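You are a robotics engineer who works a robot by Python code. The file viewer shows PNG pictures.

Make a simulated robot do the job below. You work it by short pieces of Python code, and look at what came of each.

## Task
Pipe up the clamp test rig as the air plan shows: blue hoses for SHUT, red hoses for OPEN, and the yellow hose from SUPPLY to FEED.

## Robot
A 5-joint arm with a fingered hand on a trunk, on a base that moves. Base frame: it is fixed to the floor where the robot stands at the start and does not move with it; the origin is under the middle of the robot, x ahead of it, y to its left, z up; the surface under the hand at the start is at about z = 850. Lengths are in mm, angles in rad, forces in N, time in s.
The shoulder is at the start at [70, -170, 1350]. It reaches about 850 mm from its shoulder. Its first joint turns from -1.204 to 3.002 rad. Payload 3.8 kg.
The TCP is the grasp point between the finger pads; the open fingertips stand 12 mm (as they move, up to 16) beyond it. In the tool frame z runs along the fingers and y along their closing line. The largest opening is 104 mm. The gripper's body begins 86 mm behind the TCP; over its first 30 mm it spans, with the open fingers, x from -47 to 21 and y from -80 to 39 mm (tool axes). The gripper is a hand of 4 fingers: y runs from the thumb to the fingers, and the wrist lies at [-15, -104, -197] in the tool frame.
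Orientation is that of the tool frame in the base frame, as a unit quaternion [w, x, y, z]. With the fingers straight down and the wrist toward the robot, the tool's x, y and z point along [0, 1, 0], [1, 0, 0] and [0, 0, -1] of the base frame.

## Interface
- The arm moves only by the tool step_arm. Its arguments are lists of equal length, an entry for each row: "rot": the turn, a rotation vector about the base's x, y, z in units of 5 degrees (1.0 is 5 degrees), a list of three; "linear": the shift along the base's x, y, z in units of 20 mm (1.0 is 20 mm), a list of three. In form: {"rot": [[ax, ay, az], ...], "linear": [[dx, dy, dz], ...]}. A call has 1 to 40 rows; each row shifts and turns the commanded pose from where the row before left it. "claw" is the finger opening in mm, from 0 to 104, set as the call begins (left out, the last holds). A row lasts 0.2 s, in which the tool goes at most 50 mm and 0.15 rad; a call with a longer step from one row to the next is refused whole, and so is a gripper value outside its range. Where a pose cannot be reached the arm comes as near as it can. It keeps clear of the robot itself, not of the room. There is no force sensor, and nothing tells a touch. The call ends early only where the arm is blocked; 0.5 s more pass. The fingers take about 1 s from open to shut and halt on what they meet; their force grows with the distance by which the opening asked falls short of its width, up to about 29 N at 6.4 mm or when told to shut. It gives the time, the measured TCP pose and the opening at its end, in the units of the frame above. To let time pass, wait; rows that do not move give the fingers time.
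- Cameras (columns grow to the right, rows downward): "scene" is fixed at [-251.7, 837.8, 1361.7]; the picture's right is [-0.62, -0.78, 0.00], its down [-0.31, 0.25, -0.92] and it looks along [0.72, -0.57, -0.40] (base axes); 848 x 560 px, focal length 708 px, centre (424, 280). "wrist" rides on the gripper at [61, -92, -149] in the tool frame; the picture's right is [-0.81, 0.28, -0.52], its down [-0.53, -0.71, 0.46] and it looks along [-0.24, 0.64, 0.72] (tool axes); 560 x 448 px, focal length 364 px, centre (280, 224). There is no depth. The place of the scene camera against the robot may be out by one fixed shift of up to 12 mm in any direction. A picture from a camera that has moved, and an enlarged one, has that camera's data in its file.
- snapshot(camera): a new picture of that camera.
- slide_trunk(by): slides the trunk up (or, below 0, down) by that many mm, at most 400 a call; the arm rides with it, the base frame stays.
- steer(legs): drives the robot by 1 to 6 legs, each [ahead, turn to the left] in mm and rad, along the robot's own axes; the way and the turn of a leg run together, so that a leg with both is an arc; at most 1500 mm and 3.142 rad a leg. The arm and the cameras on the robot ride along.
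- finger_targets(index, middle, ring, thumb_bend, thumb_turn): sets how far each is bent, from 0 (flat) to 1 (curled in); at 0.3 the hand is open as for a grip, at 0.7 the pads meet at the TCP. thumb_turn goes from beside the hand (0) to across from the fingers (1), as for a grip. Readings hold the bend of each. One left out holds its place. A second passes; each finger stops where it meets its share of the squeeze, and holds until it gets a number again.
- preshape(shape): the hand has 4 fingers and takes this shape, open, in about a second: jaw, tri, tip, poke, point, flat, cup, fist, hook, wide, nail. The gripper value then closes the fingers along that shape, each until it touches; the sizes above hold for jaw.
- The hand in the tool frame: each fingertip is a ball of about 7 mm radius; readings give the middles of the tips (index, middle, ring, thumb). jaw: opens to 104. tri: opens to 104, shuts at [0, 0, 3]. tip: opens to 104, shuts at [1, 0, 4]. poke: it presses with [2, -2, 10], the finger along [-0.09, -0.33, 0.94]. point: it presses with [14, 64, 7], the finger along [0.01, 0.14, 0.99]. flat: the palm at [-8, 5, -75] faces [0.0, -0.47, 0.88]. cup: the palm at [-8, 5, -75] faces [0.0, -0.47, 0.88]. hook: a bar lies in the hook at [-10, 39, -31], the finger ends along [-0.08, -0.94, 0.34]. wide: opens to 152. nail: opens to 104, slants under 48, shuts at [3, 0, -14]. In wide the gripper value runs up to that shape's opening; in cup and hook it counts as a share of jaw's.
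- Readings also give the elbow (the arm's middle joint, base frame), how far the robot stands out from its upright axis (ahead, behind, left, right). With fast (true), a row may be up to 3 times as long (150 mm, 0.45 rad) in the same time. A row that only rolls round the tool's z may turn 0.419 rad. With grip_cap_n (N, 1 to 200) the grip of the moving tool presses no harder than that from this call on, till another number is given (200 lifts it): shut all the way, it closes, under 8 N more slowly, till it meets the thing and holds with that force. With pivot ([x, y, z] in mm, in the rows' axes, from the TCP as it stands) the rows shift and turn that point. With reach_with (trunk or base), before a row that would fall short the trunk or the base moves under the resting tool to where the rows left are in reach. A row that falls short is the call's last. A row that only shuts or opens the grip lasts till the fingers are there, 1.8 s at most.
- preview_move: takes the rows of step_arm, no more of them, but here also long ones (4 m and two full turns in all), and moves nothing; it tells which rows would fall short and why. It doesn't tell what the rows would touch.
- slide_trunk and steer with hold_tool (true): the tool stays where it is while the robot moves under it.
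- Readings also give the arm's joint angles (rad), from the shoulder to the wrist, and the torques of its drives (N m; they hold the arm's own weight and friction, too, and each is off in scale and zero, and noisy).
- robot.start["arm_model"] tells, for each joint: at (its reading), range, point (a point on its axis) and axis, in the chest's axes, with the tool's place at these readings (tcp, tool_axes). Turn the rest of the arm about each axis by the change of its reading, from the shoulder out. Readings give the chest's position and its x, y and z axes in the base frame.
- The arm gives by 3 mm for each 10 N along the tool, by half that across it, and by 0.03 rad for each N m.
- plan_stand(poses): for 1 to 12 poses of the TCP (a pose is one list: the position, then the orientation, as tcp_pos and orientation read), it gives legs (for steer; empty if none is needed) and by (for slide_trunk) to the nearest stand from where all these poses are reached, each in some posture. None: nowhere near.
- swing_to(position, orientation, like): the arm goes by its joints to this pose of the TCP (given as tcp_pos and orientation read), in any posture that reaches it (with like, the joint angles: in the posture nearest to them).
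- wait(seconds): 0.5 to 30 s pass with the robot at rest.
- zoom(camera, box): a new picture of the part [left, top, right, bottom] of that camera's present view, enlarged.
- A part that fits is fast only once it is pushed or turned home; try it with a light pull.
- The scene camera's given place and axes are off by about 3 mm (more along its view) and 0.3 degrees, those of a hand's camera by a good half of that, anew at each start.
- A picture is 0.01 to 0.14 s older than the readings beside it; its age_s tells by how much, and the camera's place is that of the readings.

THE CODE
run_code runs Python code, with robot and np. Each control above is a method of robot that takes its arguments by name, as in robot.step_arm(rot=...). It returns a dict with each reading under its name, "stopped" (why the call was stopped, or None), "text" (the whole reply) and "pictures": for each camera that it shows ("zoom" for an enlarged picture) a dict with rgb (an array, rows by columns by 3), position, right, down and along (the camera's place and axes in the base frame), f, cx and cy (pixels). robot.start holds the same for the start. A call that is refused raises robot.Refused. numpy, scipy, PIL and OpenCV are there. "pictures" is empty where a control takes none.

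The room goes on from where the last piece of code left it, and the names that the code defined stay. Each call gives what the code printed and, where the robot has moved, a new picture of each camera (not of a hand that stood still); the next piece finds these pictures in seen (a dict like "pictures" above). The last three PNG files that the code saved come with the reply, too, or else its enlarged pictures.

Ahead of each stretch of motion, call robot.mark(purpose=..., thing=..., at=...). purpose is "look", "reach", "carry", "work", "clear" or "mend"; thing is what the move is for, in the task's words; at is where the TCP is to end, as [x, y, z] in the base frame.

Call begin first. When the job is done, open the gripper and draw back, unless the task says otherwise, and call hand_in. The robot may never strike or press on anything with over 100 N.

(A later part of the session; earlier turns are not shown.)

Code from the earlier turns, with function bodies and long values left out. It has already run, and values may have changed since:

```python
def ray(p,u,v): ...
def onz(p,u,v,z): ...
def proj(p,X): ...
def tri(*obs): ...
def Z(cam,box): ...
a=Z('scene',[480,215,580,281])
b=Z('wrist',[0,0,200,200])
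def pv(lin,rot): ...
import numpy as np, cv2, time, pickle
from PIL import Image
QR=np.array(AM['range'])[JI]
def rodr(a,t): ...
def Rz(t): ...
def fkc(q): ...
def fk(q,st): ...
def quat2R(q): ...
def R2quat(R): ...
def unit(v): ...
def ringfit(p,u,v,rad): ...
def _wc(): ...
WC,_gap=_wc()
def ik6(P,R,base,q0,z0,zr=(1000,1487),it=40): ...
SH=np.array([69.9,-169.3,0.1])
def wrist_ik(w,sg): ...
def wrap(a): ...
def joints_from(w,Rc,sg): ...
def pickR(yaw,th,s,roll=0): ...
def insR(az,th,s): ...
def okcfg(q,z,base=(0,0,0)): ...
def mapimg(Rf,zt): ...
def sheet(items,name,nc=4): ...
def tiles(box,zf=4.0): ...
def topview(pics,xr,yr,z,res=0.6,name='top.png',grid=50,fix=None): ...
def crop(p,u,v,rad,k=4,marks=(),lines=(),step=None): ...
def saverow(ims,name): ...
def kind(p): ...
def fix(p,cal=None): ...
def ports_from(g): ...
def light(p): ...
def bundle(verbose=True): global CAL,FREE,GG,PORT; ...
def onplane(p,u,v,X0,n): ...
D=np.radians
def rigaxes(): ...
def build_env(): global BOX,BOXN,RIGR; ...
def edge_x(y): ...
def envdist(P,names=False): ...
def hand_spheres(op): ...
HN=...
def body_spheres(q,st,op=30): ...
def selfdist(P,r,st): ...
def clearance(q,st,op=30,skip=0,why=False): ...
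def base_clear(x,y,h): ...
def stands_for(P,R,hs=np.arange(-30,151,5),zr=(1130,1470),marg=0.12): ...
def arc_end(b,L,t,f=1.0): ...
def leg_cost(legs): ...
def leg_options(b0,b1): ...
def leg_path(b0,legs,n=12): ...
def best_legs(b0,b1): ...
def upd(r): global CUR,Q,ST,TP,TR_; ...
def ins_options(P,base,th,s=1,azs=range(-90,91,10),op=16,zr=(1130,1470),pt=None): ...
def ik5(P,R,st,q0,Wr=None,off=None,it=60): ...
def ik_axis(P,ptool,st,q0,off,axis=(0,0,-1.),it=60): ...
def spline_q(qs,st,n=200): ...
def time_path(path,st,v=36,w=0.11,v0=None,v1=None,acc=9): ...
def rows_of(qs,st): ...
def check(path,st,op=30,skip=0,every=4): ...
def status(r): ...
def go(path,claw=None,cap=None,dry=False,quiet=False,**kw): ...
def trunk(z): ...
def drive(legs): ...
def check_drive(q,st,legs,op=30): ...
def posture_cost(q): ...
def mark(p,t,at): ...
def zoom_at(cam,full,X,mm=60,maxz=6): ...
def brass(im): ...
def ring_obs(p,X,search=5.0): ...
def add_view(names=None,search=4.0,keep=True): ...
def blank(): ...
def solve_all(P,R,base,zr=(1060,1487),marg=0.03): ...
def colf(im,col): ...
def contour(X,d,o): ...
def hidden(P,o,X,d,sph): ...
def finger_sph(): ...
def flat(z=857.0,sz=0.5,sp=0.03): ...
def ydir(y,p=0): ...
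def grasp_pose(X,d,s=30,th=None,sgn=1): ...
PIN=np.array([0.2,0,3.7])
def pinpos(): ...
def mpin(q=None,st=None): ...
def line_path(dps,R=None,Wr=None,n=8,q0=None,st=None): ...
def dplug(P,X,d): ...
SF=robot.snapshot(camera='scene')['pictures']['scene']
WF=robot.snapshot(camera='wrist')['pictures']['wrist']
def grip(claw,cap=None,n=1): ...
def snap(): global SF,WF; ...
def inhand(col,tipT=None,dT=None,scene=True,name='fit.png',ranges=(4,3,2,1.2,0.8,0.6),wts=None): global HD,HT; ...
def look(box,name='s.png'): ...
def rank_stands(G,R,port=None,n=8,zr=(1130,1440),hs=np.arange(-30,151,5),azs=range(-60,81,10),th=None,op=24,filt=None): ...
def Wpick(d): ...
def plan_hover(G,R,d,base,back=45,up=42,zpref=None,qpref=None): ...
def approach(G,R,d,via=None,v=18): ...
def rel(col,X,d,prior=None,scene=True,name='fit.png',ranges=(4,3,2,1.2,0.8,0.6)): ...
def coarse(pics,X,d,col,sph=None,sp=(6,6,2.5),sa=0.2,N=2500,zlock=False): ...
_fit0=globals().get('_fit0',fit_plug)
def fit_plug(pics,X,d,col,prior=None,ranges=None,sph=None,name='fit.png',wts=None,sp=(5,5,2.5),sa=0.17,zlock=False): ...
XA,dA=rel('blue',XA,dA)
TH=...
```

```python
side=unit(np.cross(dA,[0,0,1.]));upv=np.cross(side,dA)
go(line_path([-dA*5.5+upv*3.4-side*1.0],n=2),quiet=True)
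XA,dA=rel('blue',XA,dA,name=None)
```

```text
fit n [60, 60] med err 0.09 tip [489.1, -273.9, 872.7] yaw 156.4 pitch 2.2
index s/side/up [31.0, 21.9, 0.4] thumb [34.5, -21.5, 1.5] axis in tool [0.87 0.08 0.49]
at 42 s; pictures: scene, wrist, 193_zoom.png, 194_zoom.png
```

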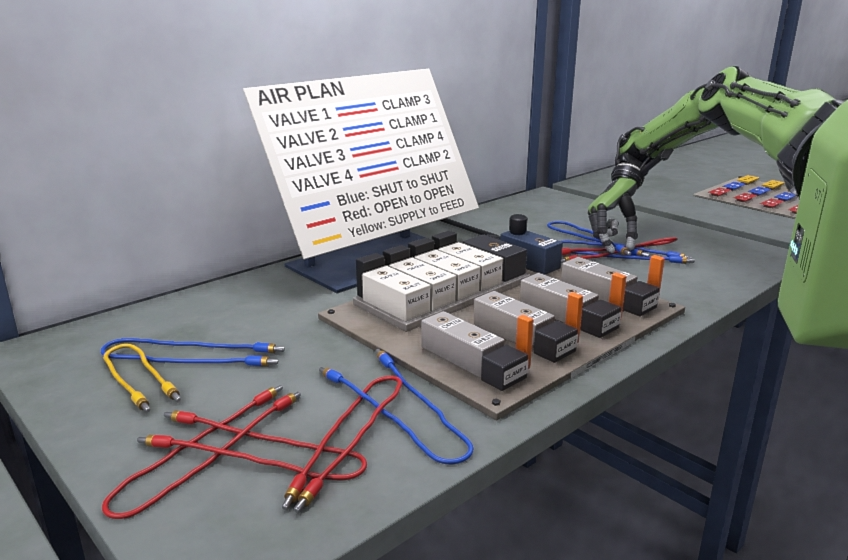

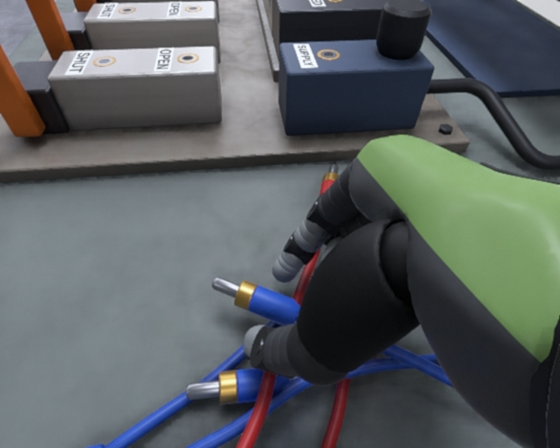

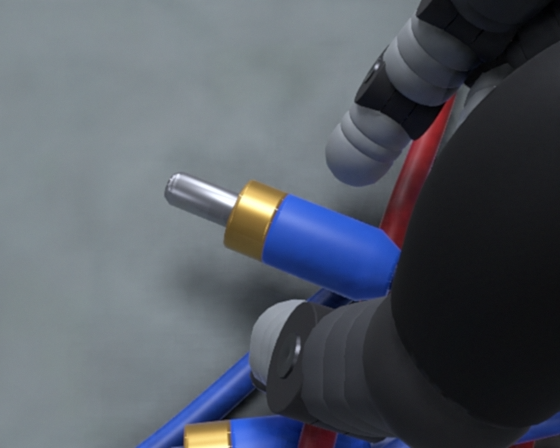

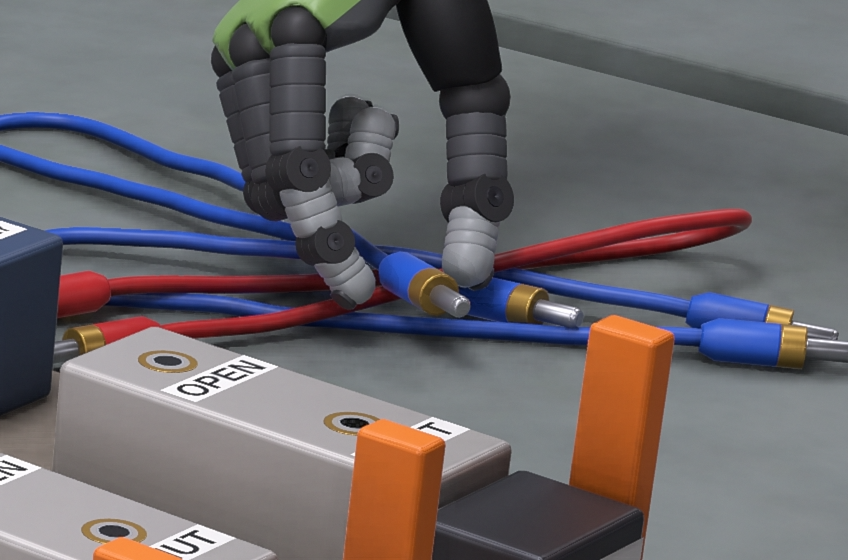

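```python
go(line_path([dA*1.5-upv*1.3],n=1),quiet=True)
grip(0,cap=7)
print(CUR['bend'])
inhand('blue',PIN+unit([0.87,0.04,0.49])*31,[0.87,0.04,0.49])
```

```text
grip 8.3 [0.8, 10.7, 4.3] [1.1, -14.3, 2.3] tcp [519.1, -285.2, 872.9] None
[0.66, 0.96, 0.98, 0.65, 1.0]
fit n [51, 72] med err 0.11 tip [487.3, -277.7, 872.2] yaw 161.5 pitch 2.6
in hand: tip [27.3, -3.2, 17.6] theta 28.9 side -0.6 s 30.0 off [-0.1, 1.1, 0.2]
at 45 s; pictures: scene, wrist, fit.png
```

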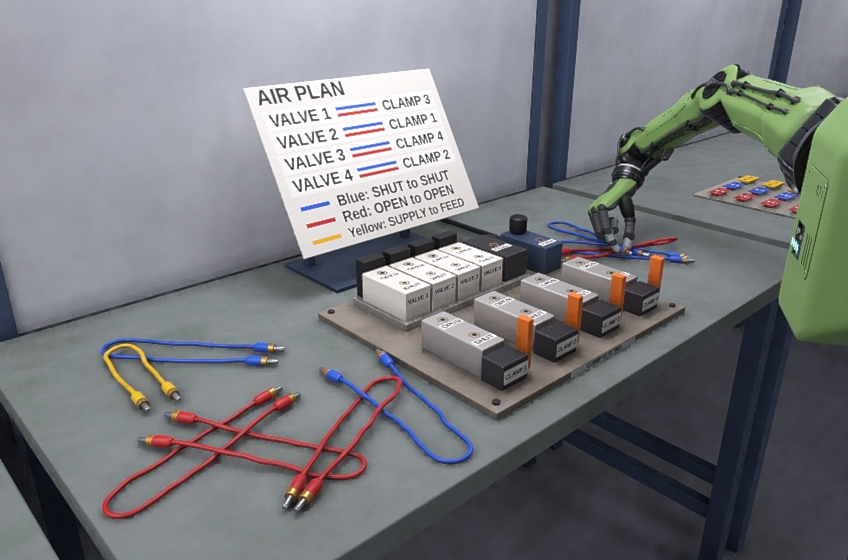

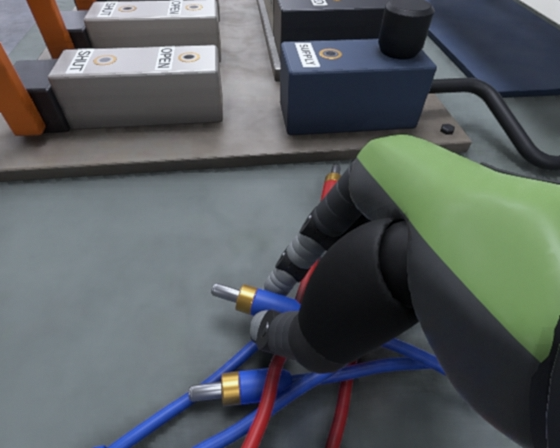

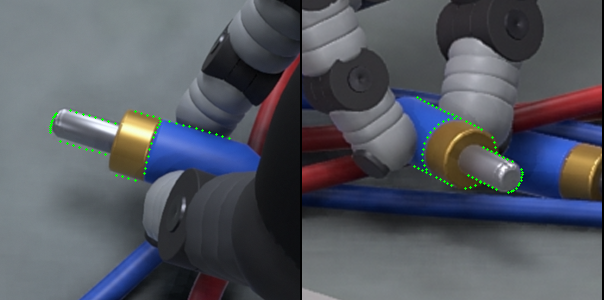

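```python
lib = r'''
def azof(R): return float(np.degrees(np.arctan2(R[1,2],R[0,2])))
def ins_at(port,st,az0,h=20,verbose=True):
    """joints that hold the plug upright with its tip h above the port, trunk as in st, fingers' heading near az0"""
    th=np.arctan2(HD[2],abs(HD[0]));sg=1 if HD[0]>0 else -1;P=PORT[port]+[0,0,h];out=[]
    rng=np.random.default_rng(0)
    for k in range(14):
        R=insR(D(az0+rng.uniform(-40,40)),th,sg);W=Rz(st[2]).T@(P-R@HT+R@WC-[st[0],st[1],st[3]])-SH
        q=joints_from(W,Rz(st[2]).T@R,1 if k%2 else -1)
        if q is None: continue
        q,e,a=ik_axis(P,HD,st,np.clip(q,QR[:,0]+.1,QR[:,1]-.1),HT)
        if e<0.1 and a<0.1 and all(np.abs(q-o).max()>0.02 for o in out): out.append(q)
    out.sort(key=lambda q:abs(wrap(D(azof(fk(q,st)[1])-az0))))
    if verbose:
        for q in out:
            q2,e,a=ik_axis(PORT[port]-[0,0,15],HD,st,q,HT)
            print(' z',round(st[3]),'az',round(azof(fk(q,st)[1])),'->',round(azof(fk(q2,st)[1])),q.round(2),'seat',round(e,1),round(a,1),clearance(q2,st,14,2,True))
    return out
def show_path(path,st,n=9):
    for q in path[np.linspace(0,len(path)-1,n).astype(int)]:
        t,R,_,_=fk(q,st);d=R@HD
        print('  tip',(t+R@HT).round().tolist(),'yaw',round(np.degrees(np.arctan2(d[1],d[0]))),'pitch',round(np.degrees(np.arcsin(d[2]))),'az',round(azof(R)),clearance(q,st,14,0,True)[:3])
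'''
open('lib19.py','w').write(lib); exec(lib)
for z in (1240,1280,1320,1360): o=ins_at('V4S',np.r_[ST[:3],z],-10)
st=np.r_[ST[:3],1300];qi=ins_at('V4S',st,-10,25)[0]
show_path(spline_q([Q,qi],st),st);blank()
```

```text
z 1240 az -15 -> -13 [ 0.06  0.41  2.24 -1.16 -0.8 ] seat 0.0 0.0 (3.3, 'fa', 'lever4', 'self', 118, 'ua')
 z 1280 az -13 -> -11 [-0.02  0.4   2.16 -0.99 -0.81] seat 0.0 0.0 (7.5, 'cam', 'lever3', 'self', 116, 'ua')
 z 1320 az -11 -> -10 [-0.08  0.38  2.07 -0.84 -0.83] seat 0.0 0.0 (8.4, 'cam', 'lever3', 'self', 112, 'ua')
 z 1360 az -10 -> -9 [-0.11  0.36  1.96 -0.69 -0.86] seat 0.0 0.0 (9.3, 'cam', 'lever3', 'self', 107, 'ua')
 z 1300 az -12 -> -11 [-0.04  0.4   2.13 -0.93 -0.81] seat 0.0 0.0 (7.9, 'cam', 'lever3', 'self', 114, 'ua')
  tip [488.0, -277.0, 1009.0] yaw 162 pitch 2 az 162 (148.7, 'ttip', 'table')
  tip [502.0, -266.0, 940.0] yaw 159 pitch -14 az 127 (86.3, 'ttip', 'table')
  tip [524.0, -238.0, 882.0] yaw 154 pitch -30 az 66 (35.1, 'ttip', 'table')
  tip [547.0, -195.0, 844.0] yaw 145 pitch -44 az 32 (2.2, 'ttip', 'table')
  tip [569.0, -145.0, 827.0] yaw 135 pitch -57 az 15 (-11.3, 'itip', 'plate')
  tip [583.0, -90.0, 832.0] yaw 124 pitch -67 az 3 (-26.6, 'ttip', 'SUPb')
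  tip [587.0, -36.0, 856.0] yaw 113 pitch -75 az -5 (-30.0, 'idip', 'FEEDb')
  tip [579.0, 14.0, 897.0] yaw 105 pitch -83 az -10 (-6.3, 'ttip', 'FEEDb')
  tip [559.0, 56.0, 950.0] yaw -81 pitch -90 az -12 (35.1, 'cam', 'lever3')
at 45 s; pictures: n.png
```

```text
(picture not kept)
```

```python
lib = r'''
def plan_path(qa,qb,st,via=(),N=14,op=14,margin=25,off=None,wp=1/12.,held=True,init=None):
    """smooth joint path whose pinch point follows a curve through via and keeps clear"""
    from scipy.interpolate import PchipInterpolator,CubicSpline
    off=PIN if off is None else off
    pos=lambda q:(lambda F:F[0]+F[1]@off)(fk(q,st))
    W=np.array([pos(qa)]+[np.array(v,float) for v in via]+[pos(qb)]);s=np.r_[0,np.cumsum(np.linalg.norm(np.diff(W,axis=0),axis=1)+25)];s/=s[-1]
    u=np.linspace(0,1,N+1);des=PchipInterpolator(s,W)(u) if len(W)>2 else W[0]+(W[1]-W[0])*u[:,None]
    X=qa+(qb-qa)*u[:,None] if init is None else spline_q([qa]+list(init)+[qb],st,N+1)
    def dist(q):
        P,r=body_spheres(q,st,op);d=envdist(P)-r
        if held:
            t,R,_,_=fk(q,st);d=np.r_[d,envdist(t+R@HT)-3.5]
        return d,selfdist(P[:-3],r[:-3],st)
    da,db=dist(qa)[0],dist(qb)[0]
    def knot(q,i):
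        d,sd=dist(q);m=np.minimum(margin,np.minimum(da+np.linalg.norm(des[i]-des[0])*0.4,db+np.linalg.norm(des[i]-des[-1])*0.4))
        return np.r_[(pos(q)-des[i])*wp,np.maximum(m-d,0)/3,np.maximum(30-sd,0)/5,np.maximum(0.12-np.minimum(q-QR[:,0],QR[:,1]-q),0)*40]
    D2=np.zeros((N-1,N+1))
    for i in range(N-1):D2[i,i:i+3]=[1,-2,1]
    D1=np.diff(np.eye(N+1),axis=0);L=np.kron(np.vstack([D2*N*N*0.10,D1*N*0.25]),np.eye(5))
    for it in range(30):
        H=L.T@L;g=H@X.ravel();H=H.copy()
        for i in range(1,N):
            r0=knot(X[i],i);J=np.array([(knot(X[i]+1e-4*e,i)-r0)/1e-4 for e in np.eye(5)]).T
            H[5*i:5*i+5,5*i:5*i+5]+=J.T@J;g[5*i:5*i+5]+=J.T@r0
        k=slice(5,5*N);dx=-np.linalg.solve(H[k,k]+np.eye(5*N-5)*1.0,g[k]);m=np.abs(dx).max()
        X[1:N]+=dx.reshape(-1,5)*min(1,0.15/m)*(1 if it<15 else 0.5)
        if m<2e-3:break
    return CubicSpline(u,X)(np.linspace(0,1,200))
'''
open('lib20.py','w').write(lib); exec(lib)
st=np.r_[ST[:3],1330];qi=ins_at('V4S',st,-10,25)[0]
path=plan_path(Q,qi,st,via=[[540,-130,1040],[556,30,1005]]);show_path(path,st);check(path,st,14);print(path[::25].round(2));blank()
```

```text
z 1330 az -11 -> -10 [-0.08  0.38  2.05 -0.82 -0.83] seat 0.0 0.0 (8.6, 'cam', 'lever3', 'self', 110, 'ua')
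  tip [488.0, -277.0, 1039.0] yaw 162 pitch 2 az 162 (175.6, 'itip', 'SUPb')
  tip [495.0, -239.0, 1034.0] yaw 175 pitch -9 az 146 (148.4, 'itip', 'SUPb')
  tip [504.0, -198.0, 1027.0] yaw -177 pitch -25 az 109 (130.2, 'itip', 'SUPb')
  tip [516.0, -151.0, 1019.0] yaw -176 pitch -43 az 79 (107.2, 'ttip', 'knob')
  tip [530.0, -99.0, 1009.0] yaw 174 pitch -61 az 62 (91.6, 'ttip', 'knob')
  tip [544.0, -41.0, 997.0] yaw 135 pitch -73 az 48 (84.0, 'ttip', 'knob')
  tip [556.0, 9.0, 984.0] yaw 81 pitch -73 az 31 (61.9, 'cam', 'C4')
  tip [566.0, 37.0, 972.0] yaw 52 pitch -75 az 9 (41.0, 'cam', 'C4')
  tip [559.0, 56.0, 950.0] yaw 11 pitch -90 az -11 (35.3, 'cam', 'lever3')
path: min clear (27.9, 'cam', 'lever3') at 0.94 self 115 z 982.0 1044.0 len 360.0
[[-1.02  1.76  0.82  1.51  1.58]
 [-0.91  1.76  0.96  1.46  1.27]
 [-0.81  1.73  1.1   1.39  0.96]
 [-0.71  1.66  1.24  1.27  0.65]
 [-0.61  1.54  1.4   1.08  0.35]
 [-0.52  1.34  1.6   0.78  0.04]
 [-0.42  1.05  1.81  0.34 -0.25]
 [-0.29  0.69  1.98 -0.21 -0.55]]
at 45 s; pictures: n.png
```

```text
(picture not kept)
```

```python
grip(0,cap=15)
inhand('blue',name=None)
if abs(HT[0]-27)<5 and CUR['opening']>6:
    mark('carry','blue hose',PORT['V4S']+[0,0,15])
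    trunk(1330);print(CUR['fingertips'])
    inhand('blue')
```

```text
grip 7.5 [1.1, 9.4, 4.9] [-0.6, -13.3, 2.9] tcp [519.1, -285.2, 872.9] None
fit n [49, 67] med err 0.1 tip [487.1, -278.1, 872.1] yaw 162.0 pitch 2.6
in hand: tip [27.3, -3.6, 17.7] theta 28.8 side -1.1 s 30.4 off [-0.4, 1.1, 0.8]
t 47.9 stopped None tcp [518.5, -284.9, 1038.8] op 7.4 st [-54.7, -18.6, 0.651, 1329.4] q [-1.02, 1.76, 0.82, 1.52, 1.58] model-meas [1.0, -0.9, 0.8] 0.22
[[1.1, 9.4, 4.9], [-8.2, -2.5, -58.9], [-24.9, -4.8, -64.7], [-0.6, -13.3, 2.9]]
fit n [52, 56] med err 0.12 tip [487.1, -276.8, 1039.8] yaw 162.0 pitch 7.0
in hand: tip [28.0, -2.5, 16.1] theta 24.6 side -1.0 s 30.4 off [-0.2, 0.1, 0.4]
at 49 s; pictures: scene, wrist, fit.png
```

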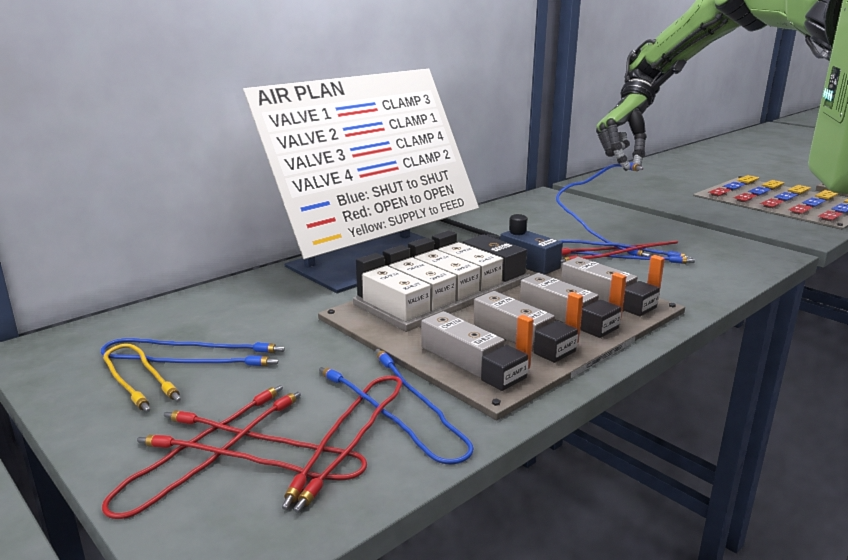

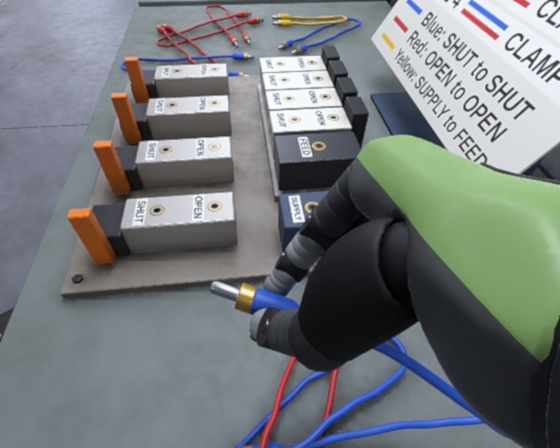

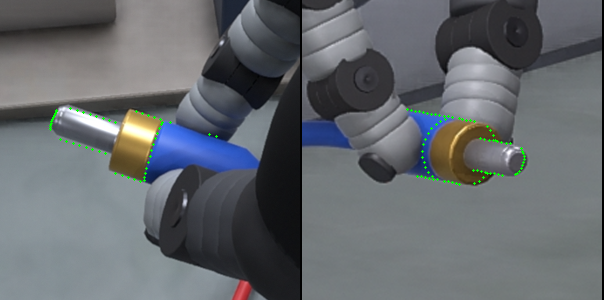

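```python
r=upd(robot.wait(seconds=2));print(r['opening'],r['fingertips'],r['bend'])
inhand('blue');blank()
```

```text
7.4 [[1.1, 9.4, 4.9], [-8.2, -2.5, -58.9], [-24.9, -4.8, -64.7], [0.7, -12.7, 3.4]] [0.67, 1.0, 1.0, 0.65, 1.0]
fit n [15, 59] med err 0.08 tip [486.0, -279.3, 1039.3] yaw 165.6 pitch 6.2
in hand: tip [27.8, -3.9, 17.1] theta 25.4 side -4.6 s 29.9 off [0.1, -0.1, -0.2]
at 51 s; pictures: scene, wrist, fit.png, n.png
```

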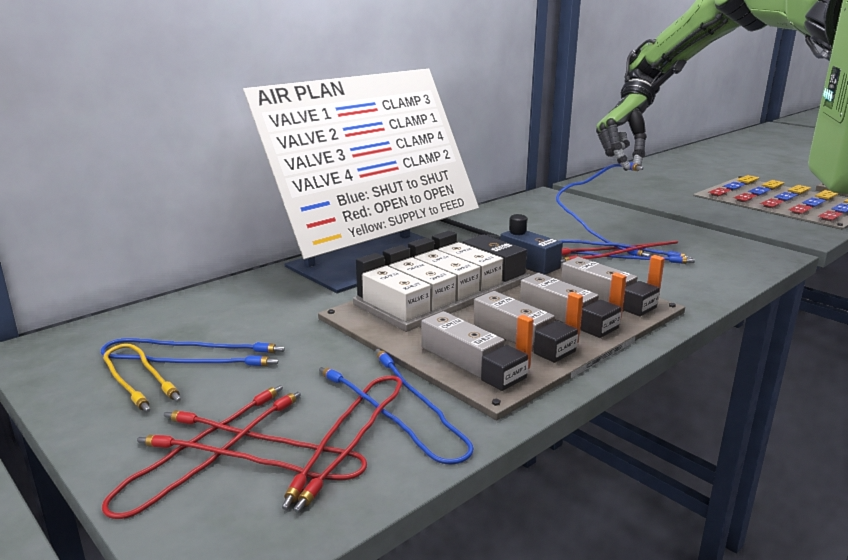

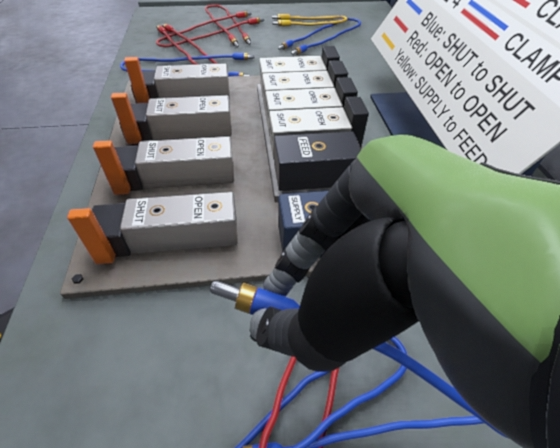

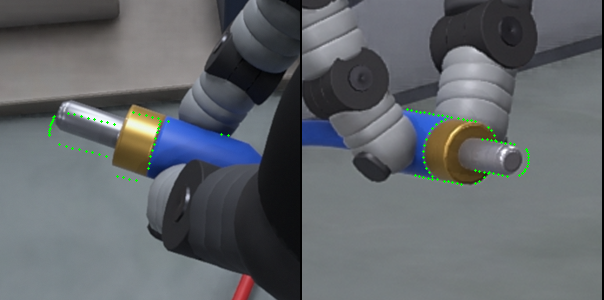

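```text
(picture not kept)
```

```python
src=open('lib11.py').read()
src=src[src.index('def fit_plug'):src.index('def flat')].replace('def fit_plug','def _fit0')
src=src.replace("    if name: saverow(ims,name)\n","")
src=src[:src.index("    print('fit n'")]+"    return X,d,ims,[int(sum(m[0] is f[0] and abs(e)<0.25 for m,e in zip(M,er))) for f in F],float(np.median(np.abs(er))) if len(er) else 9\n"
lib = src+r'''
def fit_plug(pics,X,d,col,prior=None,ranges=None,sph=None,name='fit.png',wts=None,sp=(5,5,2.5),sa=0.17,zlock=False):
    X=np.array(X,float);d=unit(d);X1,d1=coarse(pics,X,d,col,sph,sp,sa,zlock=zlock);out=[]
    for a,b,rg in ((X,d,(4,3,2,1.2,0.8,0.6)),(X1,d1,(4,3,2,1.5,1.2,0.8,0.6)),(X1,d1,(2,1.5,1.2,0.8,0.6))):
        try: out.append(_fit0(pics,a,b,col,prior,rg,sph,None,wts))
        except Exception as e: pass
    X,d,ims,n,er=max(out,key=lambda o:sum(np.sqrt(o[3])))
    if name: saverow(ims,name)
    else: blank()
    print('fit n',n,'err',round(er,2),'tip',X.round(1).tolist(),'yaw',round(np.degrees(np.arctan2(d[1],d[0])),1),'pitch',round(np.degrees(np.arcsin(d[2])),1))
    return X,d
'''
open('lib21.py','w').write(lib); exec(lib)
inhand('blue',name=None)
for L,t in ((160,0),(200,0),(240,0),(150,0.3),(200,0.2),(100,0.5),(0,0.6),(60,0.6)):
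    e=arc_end(ST,L,t);print((L,t),e.round(2),base_clear(*e).round())
    ins_at('V4S',np.r_[e,ST[3]],40)
```

```text
fit n [38, 39] err 0.14 tip [487.1, -276.8, 1039.9] yaw 162.0 pitch 7.0
in hand: tip [27.8, -1.3, 16.5] theta 24.6 side -1.0 s 29.6 off [-0.0, -0.9, -0.0]
(160, 0) [72.19 78.54  0.65] 63.0
 z 1329 az 60 -> 44 [-0.83  1.44  1.77  0.81 -0.51] seat 0.0 0.0 (12.1, 'idip', 'V4', 'self', 241, 'ua')
(200, 0) [104.01 102.77   0.65] 29.0
 z 1329 az 73 -> 57 [-0.95  1.56  1.7   1.02 -0.63] seat 0.0 0.0 (10.3, 'cam', 'SUPb', 'self', 250, 'ua')
(240, 0) [135.84 127.01   0.65] -4.0
(150, 0.3) [48.92 88.89  0.95] 60.0
(200, 0.2) [ 90.88 117.83   0.85] 22.0
(100, 0.5) [ 6.35 59.17  1.15] 100.0
(0, 0.6) [-55.1  -18.4    1.25] 168.0
(60, 0.6) [-20.76  29.71   1.25] 131.0
at 51 s; pictures: n.png
```

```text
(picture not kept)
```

```python
legs=[[135,0]];e=check_drive(Q,ST,legs,14);st=np.r_[e,ST[3]]
o=ins_at('V4S',st,45,25)
if o:
    path=plan_path(Q,o[0],st,via=[[590,-70,1025],[562,35,1000]]);show_path(path,st);cl=check(path,st,14)
    if cl[0]>20: drive(legs)
```

```text
drive: arm clear 104 base clear 83.0 end [52.3  63.39  0.65] tcp [ 520. -285. 1040.] [ 573. -244. 1040.] [ 627. -203. 1040.]
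 z 1329 az 54 -> 33 [-0.77  1.4   1.82  0.68 -0.44] seat 0.0 0.0 (12.1, 'idip', 'V4', 'self', 229, 'ua')
  tip [596.0, -194.0, 1041.0] yaw 162 pitch 7 az 162 (103.9, 'itip', 'knob')
  tip [586.0, -165.0, 1035.0] yaw 174 pitch 1 az 152 (85.1, 'itip', 'knob')
  tip [576.0, -134.0, 1027.0] yaw -176 pitch -9 az 135 (72.0, 'ttip', 'knob')
  tip [569.0, -101.0, 1017.0] yaw -170 pitch -21 az 113 (62.8, 'ttip', 'knob')
  tip [563.0, -65.0, 1005.0] yaw -167 pitch -34 az 96 (59.4, 'ttip', 'knob')
  tip [557.0, -26.0, 993.0] yaw -168 pitch -48 az 83 (73.4, 'tip_', 'knob')
  tip [554.0, 11.0, 981.0] yaw -172 pitch -62 az 73 (70.5, 'ttip', 'FEEDb')
  tip [555.0, 40.0, 966.0] yaw -179 pitch -76 az 63 (60.4, 'ttip', 'V4')
  tip [559.0, 56.0, 950.0] yaw -93 pitch -90 az 54 (47.4, 'ttip', 'V4')
path: min clear (47.4, 'ttip', 'V4') at 1.0 self 253 z 982.0 1040.0 len 278.0
t 52.8 stopped None tcp [626.7, -204.3, 1039.2] op 7.4 st [53.6, 64.1, 0.649, 1330.2] q [-1.02, 1.77, 0.82, 1.52, 1.58] model-meas [0.7, 0.4, 1.5] 0.15
at 53 s; pictures: scene, wrist
```

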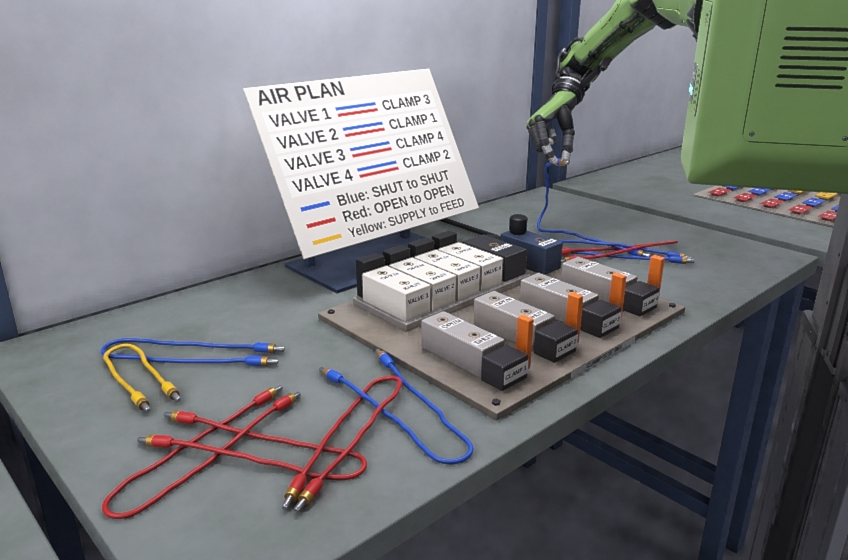

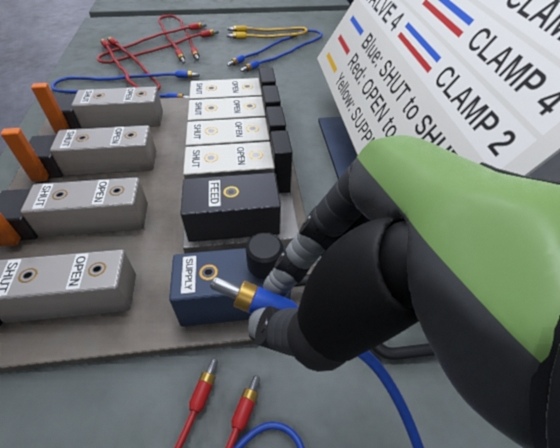

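```python
add_view();
o=ins_at('V4S',ST,45,22)
path=plan_path(Q,o[0],ST,via=[[590,-70,1025],[562,35,998]]);cl=check(path,ST,14)
if cl[0]>20:
    go(path,v=24,w=0.1)
    X,d=inhand('blue')
    p=look([440,120,720,305])
```

```text
view 4 {'V1O': [3.0, 1.4], 'V2O': [2.9, 1.3], 'V3O': [2.8, 1.2], 'V4O': [2.7, 1.1], 'V1S': [3.0, 1.6], 'V2S': [2.9, 1.5], 'V3S': [2.8, 1.4], 'V4S': [2.8, 1.3], 'C1O': [2.9, 2.1], 'C2O': [2.8, 1.8], 'C3O': [2.7, 1.6], 'C4O': [2.6, 1.5], 'C1S': [2.8, 2.4], 'C2S': [2.7, 2.1], 'C3S': [2.6, 1.9], 'C4S': [2.5, 1.7], 'FEED': [2.7, 1.2], 'SUP': [2.5, 1.2]}
 z 1330 az 52 -> 33 [-0.77  1.38  1.83  0.65 -0.45] seat 0.0 0.0 (12.1, 'idip', 'V4', 'self', 228, 'ua')
path: min clear (44.4, 'ttip', 'V4') at 1.0 self 253 z 979.0 1041.0 len 280.0
t 61.6 stopped None tcp [555.1, 50.3, 978.1] op 0.0 st [51.1, 64.2, 0.649, 1330.1] q [-0.77, 1.38, 1.83, 0.65, -0.45] model-meas [-0.7, 2.0, 0.1] 0.12
   joints allow a turn about the tool's z of : [0.0, 0.0]
   rows 36 end err [-0.7, -2.8, 0.5] [-0.28, 0.09, 0.12]
fit n [9, 16] err 0.11 tip [572.9, 86.6, 937.6] yaw 63.9 pitch -43.1
in hand: tip [20.2, 7.7, 53.0] theta 71.0 side 8.0 s 55.6 off [-3.5, -1.6, 1.5]
at 66 s; pictures: scene, wrist, fit.png, s.png
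```

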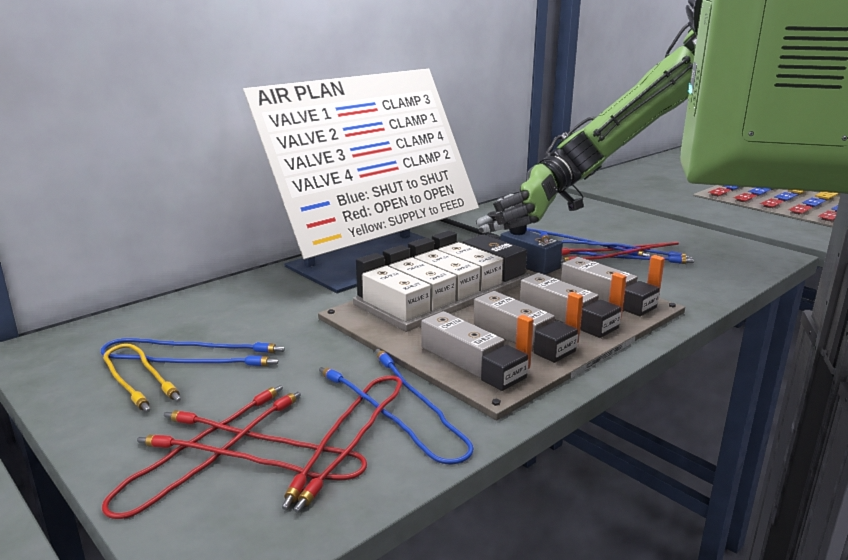

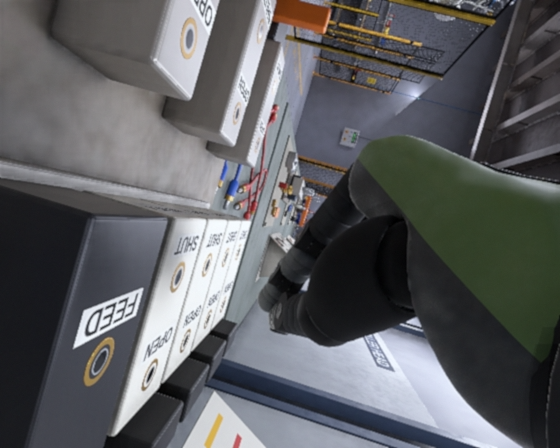

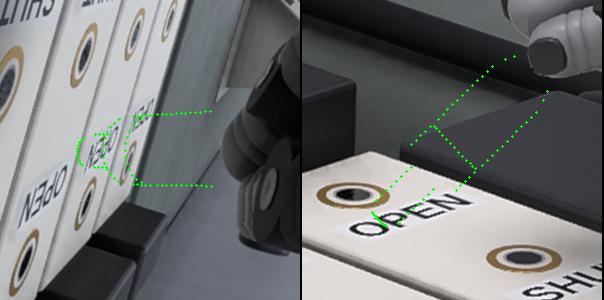

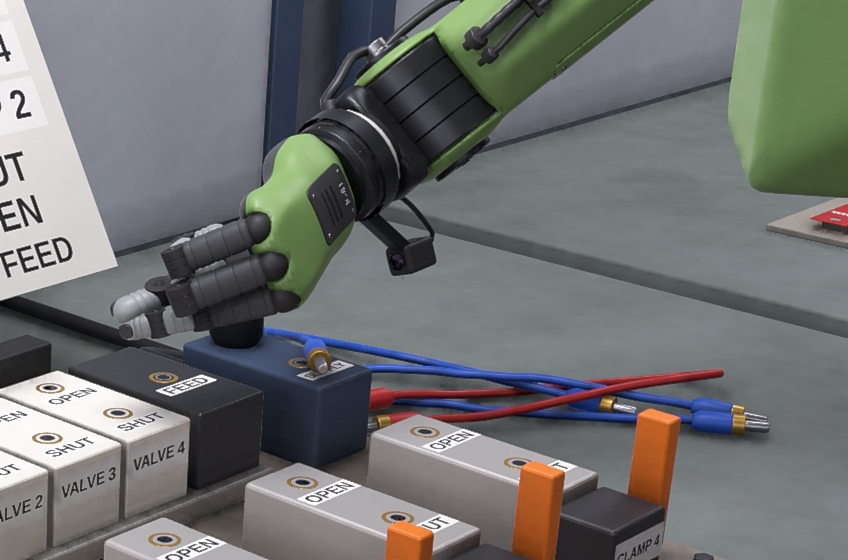

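```python
print(CUR['fingertips'],CUR['bend'],CUR['joint torques'])
snap();p1=look([505,215,611,285],'s1.png')
f=fix(p1)
```

```text
[[3.0, 0.3, 2.4], [-8.6, -4.3, -54.2], [-24.8, -6.1, -61.8], [-5.4, -3.6, 2.4]] [0.71, 0.98, 0.99, 0.7, 1.0] [2.28, 11.69, -0.57, 2.11, -0.2, 0.78, 0.11]
at 67 s; pictures: s1.png
```

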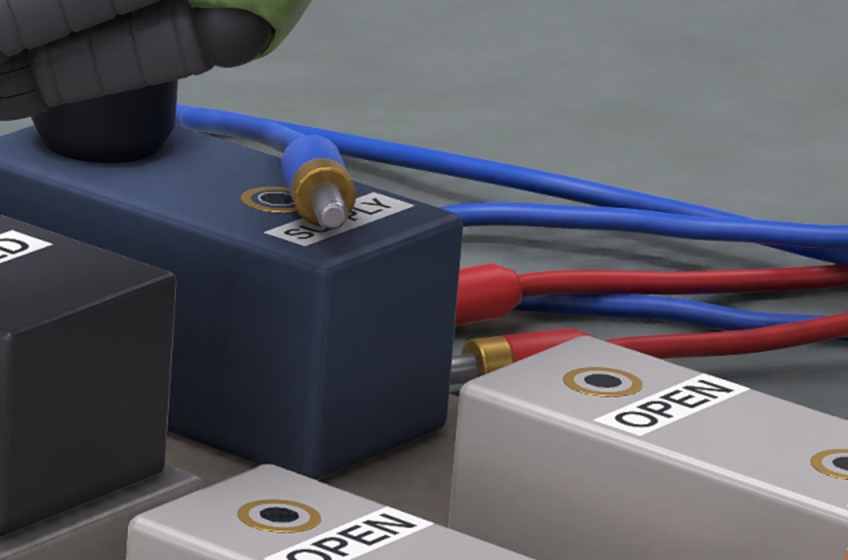

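```python
X=onz(f,335,212,925);d=X-onz(f,305,150,925)
XA,dA=fit_plug([p1],X,d,'blue',lambda X,d:[((X-d*25)[2]-924.3)/1.0],sp=(4,4,1))
mark('mend','blue hose',XA-dA*32)
r=upd(robot.preshape(shape='tri'));print(r['opening'],r['bend'],r['fingertips'])
snap();ps=zoom_at('scene',SF,TP-TR_[:,2]*30,190);Image.fromarray(ps['rgb']).save('s.png')
```

```text
fit n [68] err 0.07 tip [536.0, -86.5, 926.6] yaw 137.7 pitch 5.8
96.1 [0.33, 0.33, 0.95, 0.33, 0.98] [[8.5, 55.2, 3.6], [-9.5, 55.9, 3.8], [-25.6, -7.5, -55.4], [-0.5, -53.2, 2.8]]
at 68 s; pictures: scene, wrist, fit.png, s.png
```

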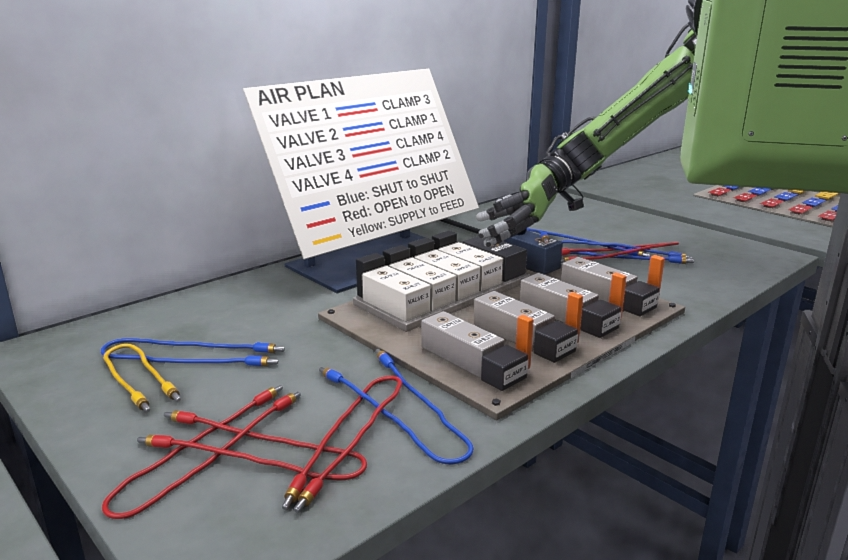

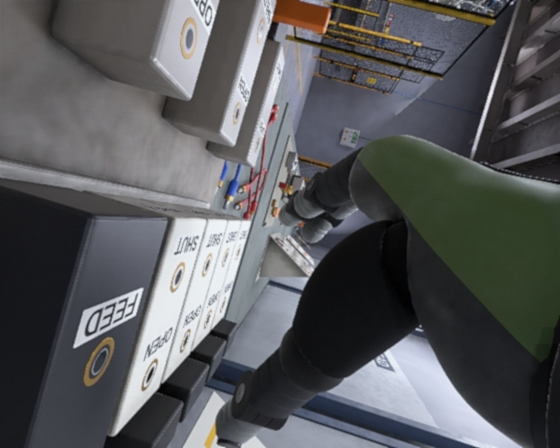

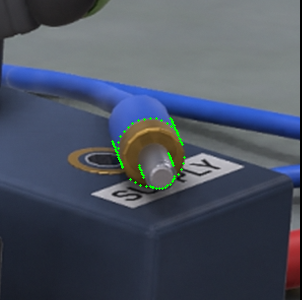

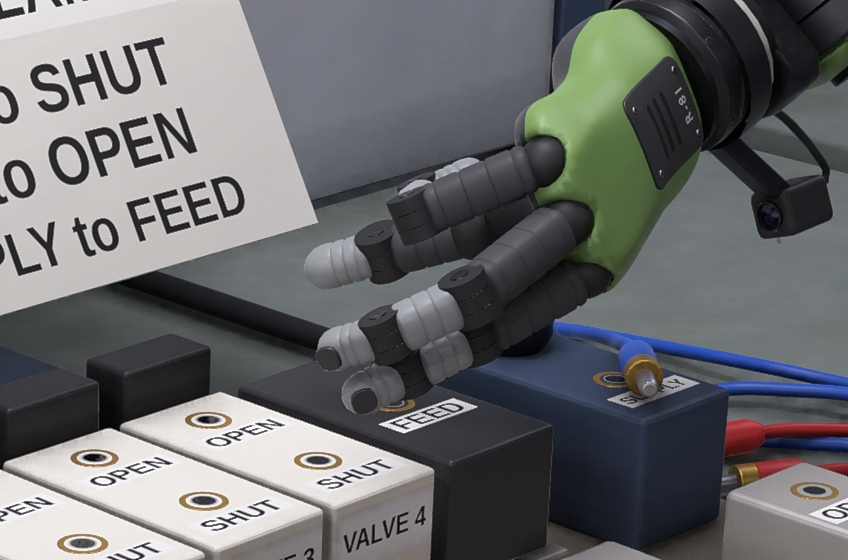

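```python
lib = r'''
PIN=np.array([-0.5,0,3.5])
def hand_spheres(op):
    h=op/2+7
    S=[[8.5,h,3.7,7],[-0.5,-h,3,7.6],[-9.5,h,3.8,7],[9,h*0.8+9,-13,9],[10,h*0.45+25,-35,10],[11,33,-58,10],[12,28,-80,12],
       [0,-h*0.85-8,-21,10],[2,-h*0.5-25,-45,13],[4,-h*0.3-30,-65,17],[4,-40,-88,19],
       [-10,h*0.8+9,-13,9],[-11,h*0.45+25,-35,10],[-26,8,-37,8.5],[-30,33,-42,10],[-25,-6,-55,7.5],[-33,28,-80,14],
       [-30,0,-92,17],[-28,-30,-108,20],[2,0,-97,17],[0,-28,-112,21],[-15,-62,-140,39],[-15,-82,-168,42],[-15,-104,-197,48],[64,-99,-157,21],[45,-100,-165,12]]
    return np.array(S,float)
HN=['itip','ttip','mtip','idip','ipip','iprox','imcp','tip_','tmcp','thenar','tbase','mdip','mpip','rdip','rpip','rtip','rmcp','palm1','palm2','palm3','palm4','flange','wr1','wrist','cam','cam2']+['fa']*4+['ua']*4
def finger_sph():
    T=np.array(CUR['fingertips']);op=T[0,1]-T[3,1]-14;S=hand_spheres(op);S[0,:3]=T[0];S[1,:3]=T[3];S[2,:3]=T[1]
    S=np.vstack([S[:24],(S[0]+S[3])/2,(S[1]+S[7])/2,(S[3]+S[4])/2,(S[7]+S[8])/2,(S[2]+S[11])/2])
    return S[:,:3]@TR_.T+TP,S[:,3]
_clear0=globals().get('_clear0',clearance)
def clearance(q,st,op=30,skip=0,why=False): return _clear0(q,st,op,3 if skip else 0,why)
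def grasp_pose(X,d,s=31.5,th=None,sgn=1,press=0.8,flat=True):
    """pinch point and orientation; on a flat top the thumb and the lower finger come level with the plug's axis"""
    th=TH if th is None else th
    off=9*np.sin(th);rho=-sgn*np.arcsin(off/27.5) if flat else 0
    R=rodr(d,rho)@pickR(np.arctan2(d[1],d[0]),th+np.arcsin(d[2]),sgn)
    upv=unit(np.array([0,0,1.])-d*d[2])
    return X-d*s+upv*((off/2-press) if flat else 0),R
def tips_rel(X,d):
    T=np.array(CUR['fingertips'])@TR_.T+TP;side=unit(np.cross(d,[0,0,1.])) if abs(d[2])<0.7 else unit(TR_[:,1]-d*(d@TR_[:,1]));upv=np.cross(side,d)
    return {n:[round(float(a),1) for a in ((X-t)@d,(t-X)@side,(t-X)@upv)] for n,t in (('i',T[0]),('m',T[1]),('t',T[3]))}
def rel(col,X,d,prior=None,scene=True,name='fit.png',**kw):
    snap();c=X-d*22;pics=[zoom_at('wrist',WF,c,85)]+([zoom_at('scene',SF,c,90)] if scene else [])
    X,d=fit_plug([p for p in pics if p is not None],X,d,col,prior,None,finger_sph(),name,**kw)
    print('tips s/side/up',tips_rel(X,d),'axis in tool',(TR_.T@d).round(2));return X,d
def inhand(col,tipT=None,dT=None,scene=True,name='fit.png',wts=None):
    global HT,HD
    tipT=HT if tipT is None else np.array(tipT,float);dT=HD if dT is None else unit(dT)
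    snap();X=TP+TR_@tipT;d=TR_@dT;c=X-d*22
    pics=[zoom_at('wrist',WF,c,85)]+([zoom_at('scene',SF,c,90)] if scene else []);pics=[p for p in pics if p is not None]
    T=np.array(CUR['fingertips']);midT=(T[0]+T[1])/4+T[3]/2;mid=TP+TR_@midT
    def prior(X,d):
        v=mid-X;v=v-(v@d)*d;return list(v/2.0)+[(d@TR_[:,1])/0.15]
    X,d=fit_plug(pics,X,d,col,prior,None,finger_sph(),name,wts,sp=(3,3,3))
    HT=TR_.T@(X-TP);HD=TR_.T@d;sd=unit(np.array([0,1.,0])-HD*HD[1]);nn=np.cross(HD,sd)*np.sign(HD[0])
    print('in hand: tip',HT.round(1).tolist(),'theta',round(np.degrees(np.arctan2(HD[2],abs(HD[0]))),1),'side',round(np.degrees(np.arcsin(HD[1])),1),'op',CUR['opening'],'tips s/y/out',{n:[round(float(a),1) for a in ((HT-t)@HD,(t-HT)@sd,(t-HT)@nn)] for n,t in (('i',T[0]),('m',T[1]),('t',T[3]))})
    return X,d
'''
open('lib22.py','w').write(lib); exec(lib)
TH=D(32);G,R=grasp_pose(XA,dA)
S=hand_spheres(28);P=(S[:,:3]-PIN)@R.T+G;dd,n=envdist(P,True);dd=dd-S[:,3]
print(G,[(HN[i],n[i],round(dd[i],1)) for i in np.argsort(dd)[:7]])
print([(q.round(2),round(z)) for q,z in solve_all(G-R@PIN,R,ST)])
```

```text
[ 559.3  -107.73  924.98] [('rpip', 'knob', np.float64(-6.7)), ('ttip', 'SUPb', np.float64(-2.9)), ('mtip', 'SUPb', np.float64(-1.1)), ('mpip', 'knob', np.float64(-0.4)), ('itip', 'SUPb', np.float64(9.9)), ('mdip', 'SUPb', np.float64(10.5)), ('tip_', 'SUPb', np.float64(13.9))]
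[(array([-0.86,  1.37,  1.32,  0.91,  1.63]), 1337)]
at 68 s; pictures: none, as the robot has not moved
```

```python
bundle();
KN,e=tri((fix(a),326,12),(fix(b),358,126));f=fix(a);print(KN,e,157*((KN-f['position'])@f['along'])/f['f']/2, RIGR@(KN-PORT['SUP']))
XA,dA=fit_plug([p1],XA,dA,'blue',lambda X,d:[((X-d*40)[2]-PORT['SUP'][2]-7)/0.3],sp=(2,2,1),name=None)
for th in (26,32):
  for s in (31.5,):
    G,R=grasp_pose(XA,dA,s,D(th));S=hand_spheres(24);P=(S[:,:3]-PIN)@R.T+G
    dk=np.hypot(np.maximum(np.hypot(*(P[:,:2]-KN[:2]).T)-16.5,0),np.maximum(P[:,2]-KN[2],0))-S[:,3]
    print(th,G,[(HN[i],round(dk[i],1)) for i in np.argsort(dk)[:4]])
```

```text
cost 19.8 n 88
scene [13.4   1.51 -1.26] [0.14, 0.08, -0.11]
wrist [-1.72 -3.1   1.14] [0.24, -0.07, -0.12]
g 4.05 [ 600.9  228.3  924.4   55.8   53.8  436.2  239.6  908.6  109.6   62.8  585.3   -2.6  567.3 -101.8  916.4] {'tipA2': [441.1, -255.2, 857.4], 'sc1': [532.9, -79.7, 914.8], 'sc2': [535.9, -128.6, 915.5]}
[617.63 -96.16 948.63] [1.6, 1.6] 17.295752756683854 [50.61  2.2  32.19]
fit n [67] err 0.07 tip [533.4, -81.7, 927.5] yaw 137.8 pitch 5.9
26 [ 556.64 -102.89  925.44] [('rpip', np.float64(-4.8)), ('mpip', np.float64(-0.8)), ('mdip', np.float64(7.8)), ('ipip', np.float64(16.2))]
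32 [ 556.68 -102.92  925.85] [('rpip', np.float64(-5.7)), ('mpip', np.float64(-2.8)), ('mdip', np.float64(7.2)), ('ipip', np.float64(14.4))]
at 68 s; pictures: n.png
```

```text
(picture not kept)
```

```python
s6=open('lib6.py').read().replace("list(v[:3]/0.3)+list(v[3:]/0.0012)","list(v[:3]/0.9)+list(v[3:]/0.002)")
s6=s6[s6.index('def bundle'):];open('lib23.py','w').write(s6);exec(s6)
bundle();build_env()
XA,dA=fit_plug([p1],XA,dA,'blue',lambda X,d:[((X-d*40)[2]-PORT['SUP'][2]-7)/0.3],sp=(2,2,1),name=None)
TH=D(32);G,R=grasp_pose(XA,dA);R=Rz(D(-13))@R
qh,zg,qg=plan_hover(G,R,Rz(D(-13))@dA,ST,38,45)
st=np.r_[ST[:3],zg];print(zg)
```

```text
cost 9.3 n 88
scene [11.94  1.53 -1.88] [0.16, 0.15, -0.07]
wrist [-1.41 -2.62  0.59] [0.23, -0.02, -0.07]
g 3.97 [ 601.6  227.9  924.4   55.9   53.9  436.7  239.4  908.5  109.8   62.8  585.6   -3.3  567.5 -102.5  916.4] {'tipA2': [441.1, -256.2, 857.2], 'sc1': [533.1, -80.4, 914.7], 'sc2': [536.0, -129.3, 915.5]}
fit n [68] err 0.07 tip [533.6, -82.5, 927.5] yaw 137.7 pitch 5.8
grasp q [-0.81  1.2   1.37  0.7   1.63] z 1380 (3.2, 'rpip', 'knob') hover [-0.8   1.3   1.19  0.99  1.74] 0.1 [-3. -3. -5.] (15.9, 'mtip', 'knob', 'self', 248, 'ua')
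1380.0001768304091
at 68 s; pictures: n.png
```

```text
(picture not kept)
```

```python
HT=PIN.copy();HD=np.array([1.,0,0])
qh,zg,qg=plan_hover(G,R,Rz(D(-13))@dA,ST,35,55)
path=plan_path(Q,qh,st,via=[[565,-30,1025]],op=60,held=False,margin=30);cl=check(path,st,50)
if cl[0]>12:
    trunk(zg);path=plan_path(Q,qh,ST,via=[[565,-30,1025]],op=60,held=False,margin=30)
    go(path,claw=28,cap=10,w=0.13)
    print(CUR['fingertips'])
    snap();pw=zoom_at('wrist',WF,G+dA*8,110)
    XA,dA=fit_plug([pw,p1],XA,dA,'blue',None,sph=finger_sph())
```

```text
grasp q [-0.81  1.2   1.37  0.7   1.63] z 1380 (3.2, 'rpip', 'knob') hover [-0.8   1.32  1.18  1.03  1.76] 0.1 [-5. -4. -7.] (23.6, 'mtip', 'knob', 'self', 249, 'ua')
path: min clear (21.2, 'mtip', 'knob') at 1.0 self 249 z 984.0 1028.0 len 198.0
t 69.2 stopped None tcp [555.7, 50.9, 1027.6] op 102.1 st [52.7, 63.3, 0.649, 1380.3] q [-0.77, 1.38, 1.83, 0.65, -0.45] model-meas [0.5, 0.1, 0.4] 0.16
t 74.4 stopped None tcp [580.0, -135.6, 983.4] op 28.9 st [52.5, 63.4, 0.649, 1380.3] q [-0.79, 1.31, 1.18, 1.03, 1.76] model-meas [0.4, 2.0, 1.0] 0.18
   joints allow a turn about the tool's z of : [0.0, 0.0]
   rows 23 end err [0.9, -0.3, -0.2] [0.11, -0.32, -0.2]
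[[9.4, 21.1, 3.7], [-9.0, 21.0, 4.5], [-25.6, -7.5, -55.4], [0.3, -22.5, 2.0]]
fit n [62, 65] err 0.11 tip [534.9, -85.1, 924.7] yaw 140.1 pitch 0.6
at 74 s; pictures: scene, wrist, fit.png
```

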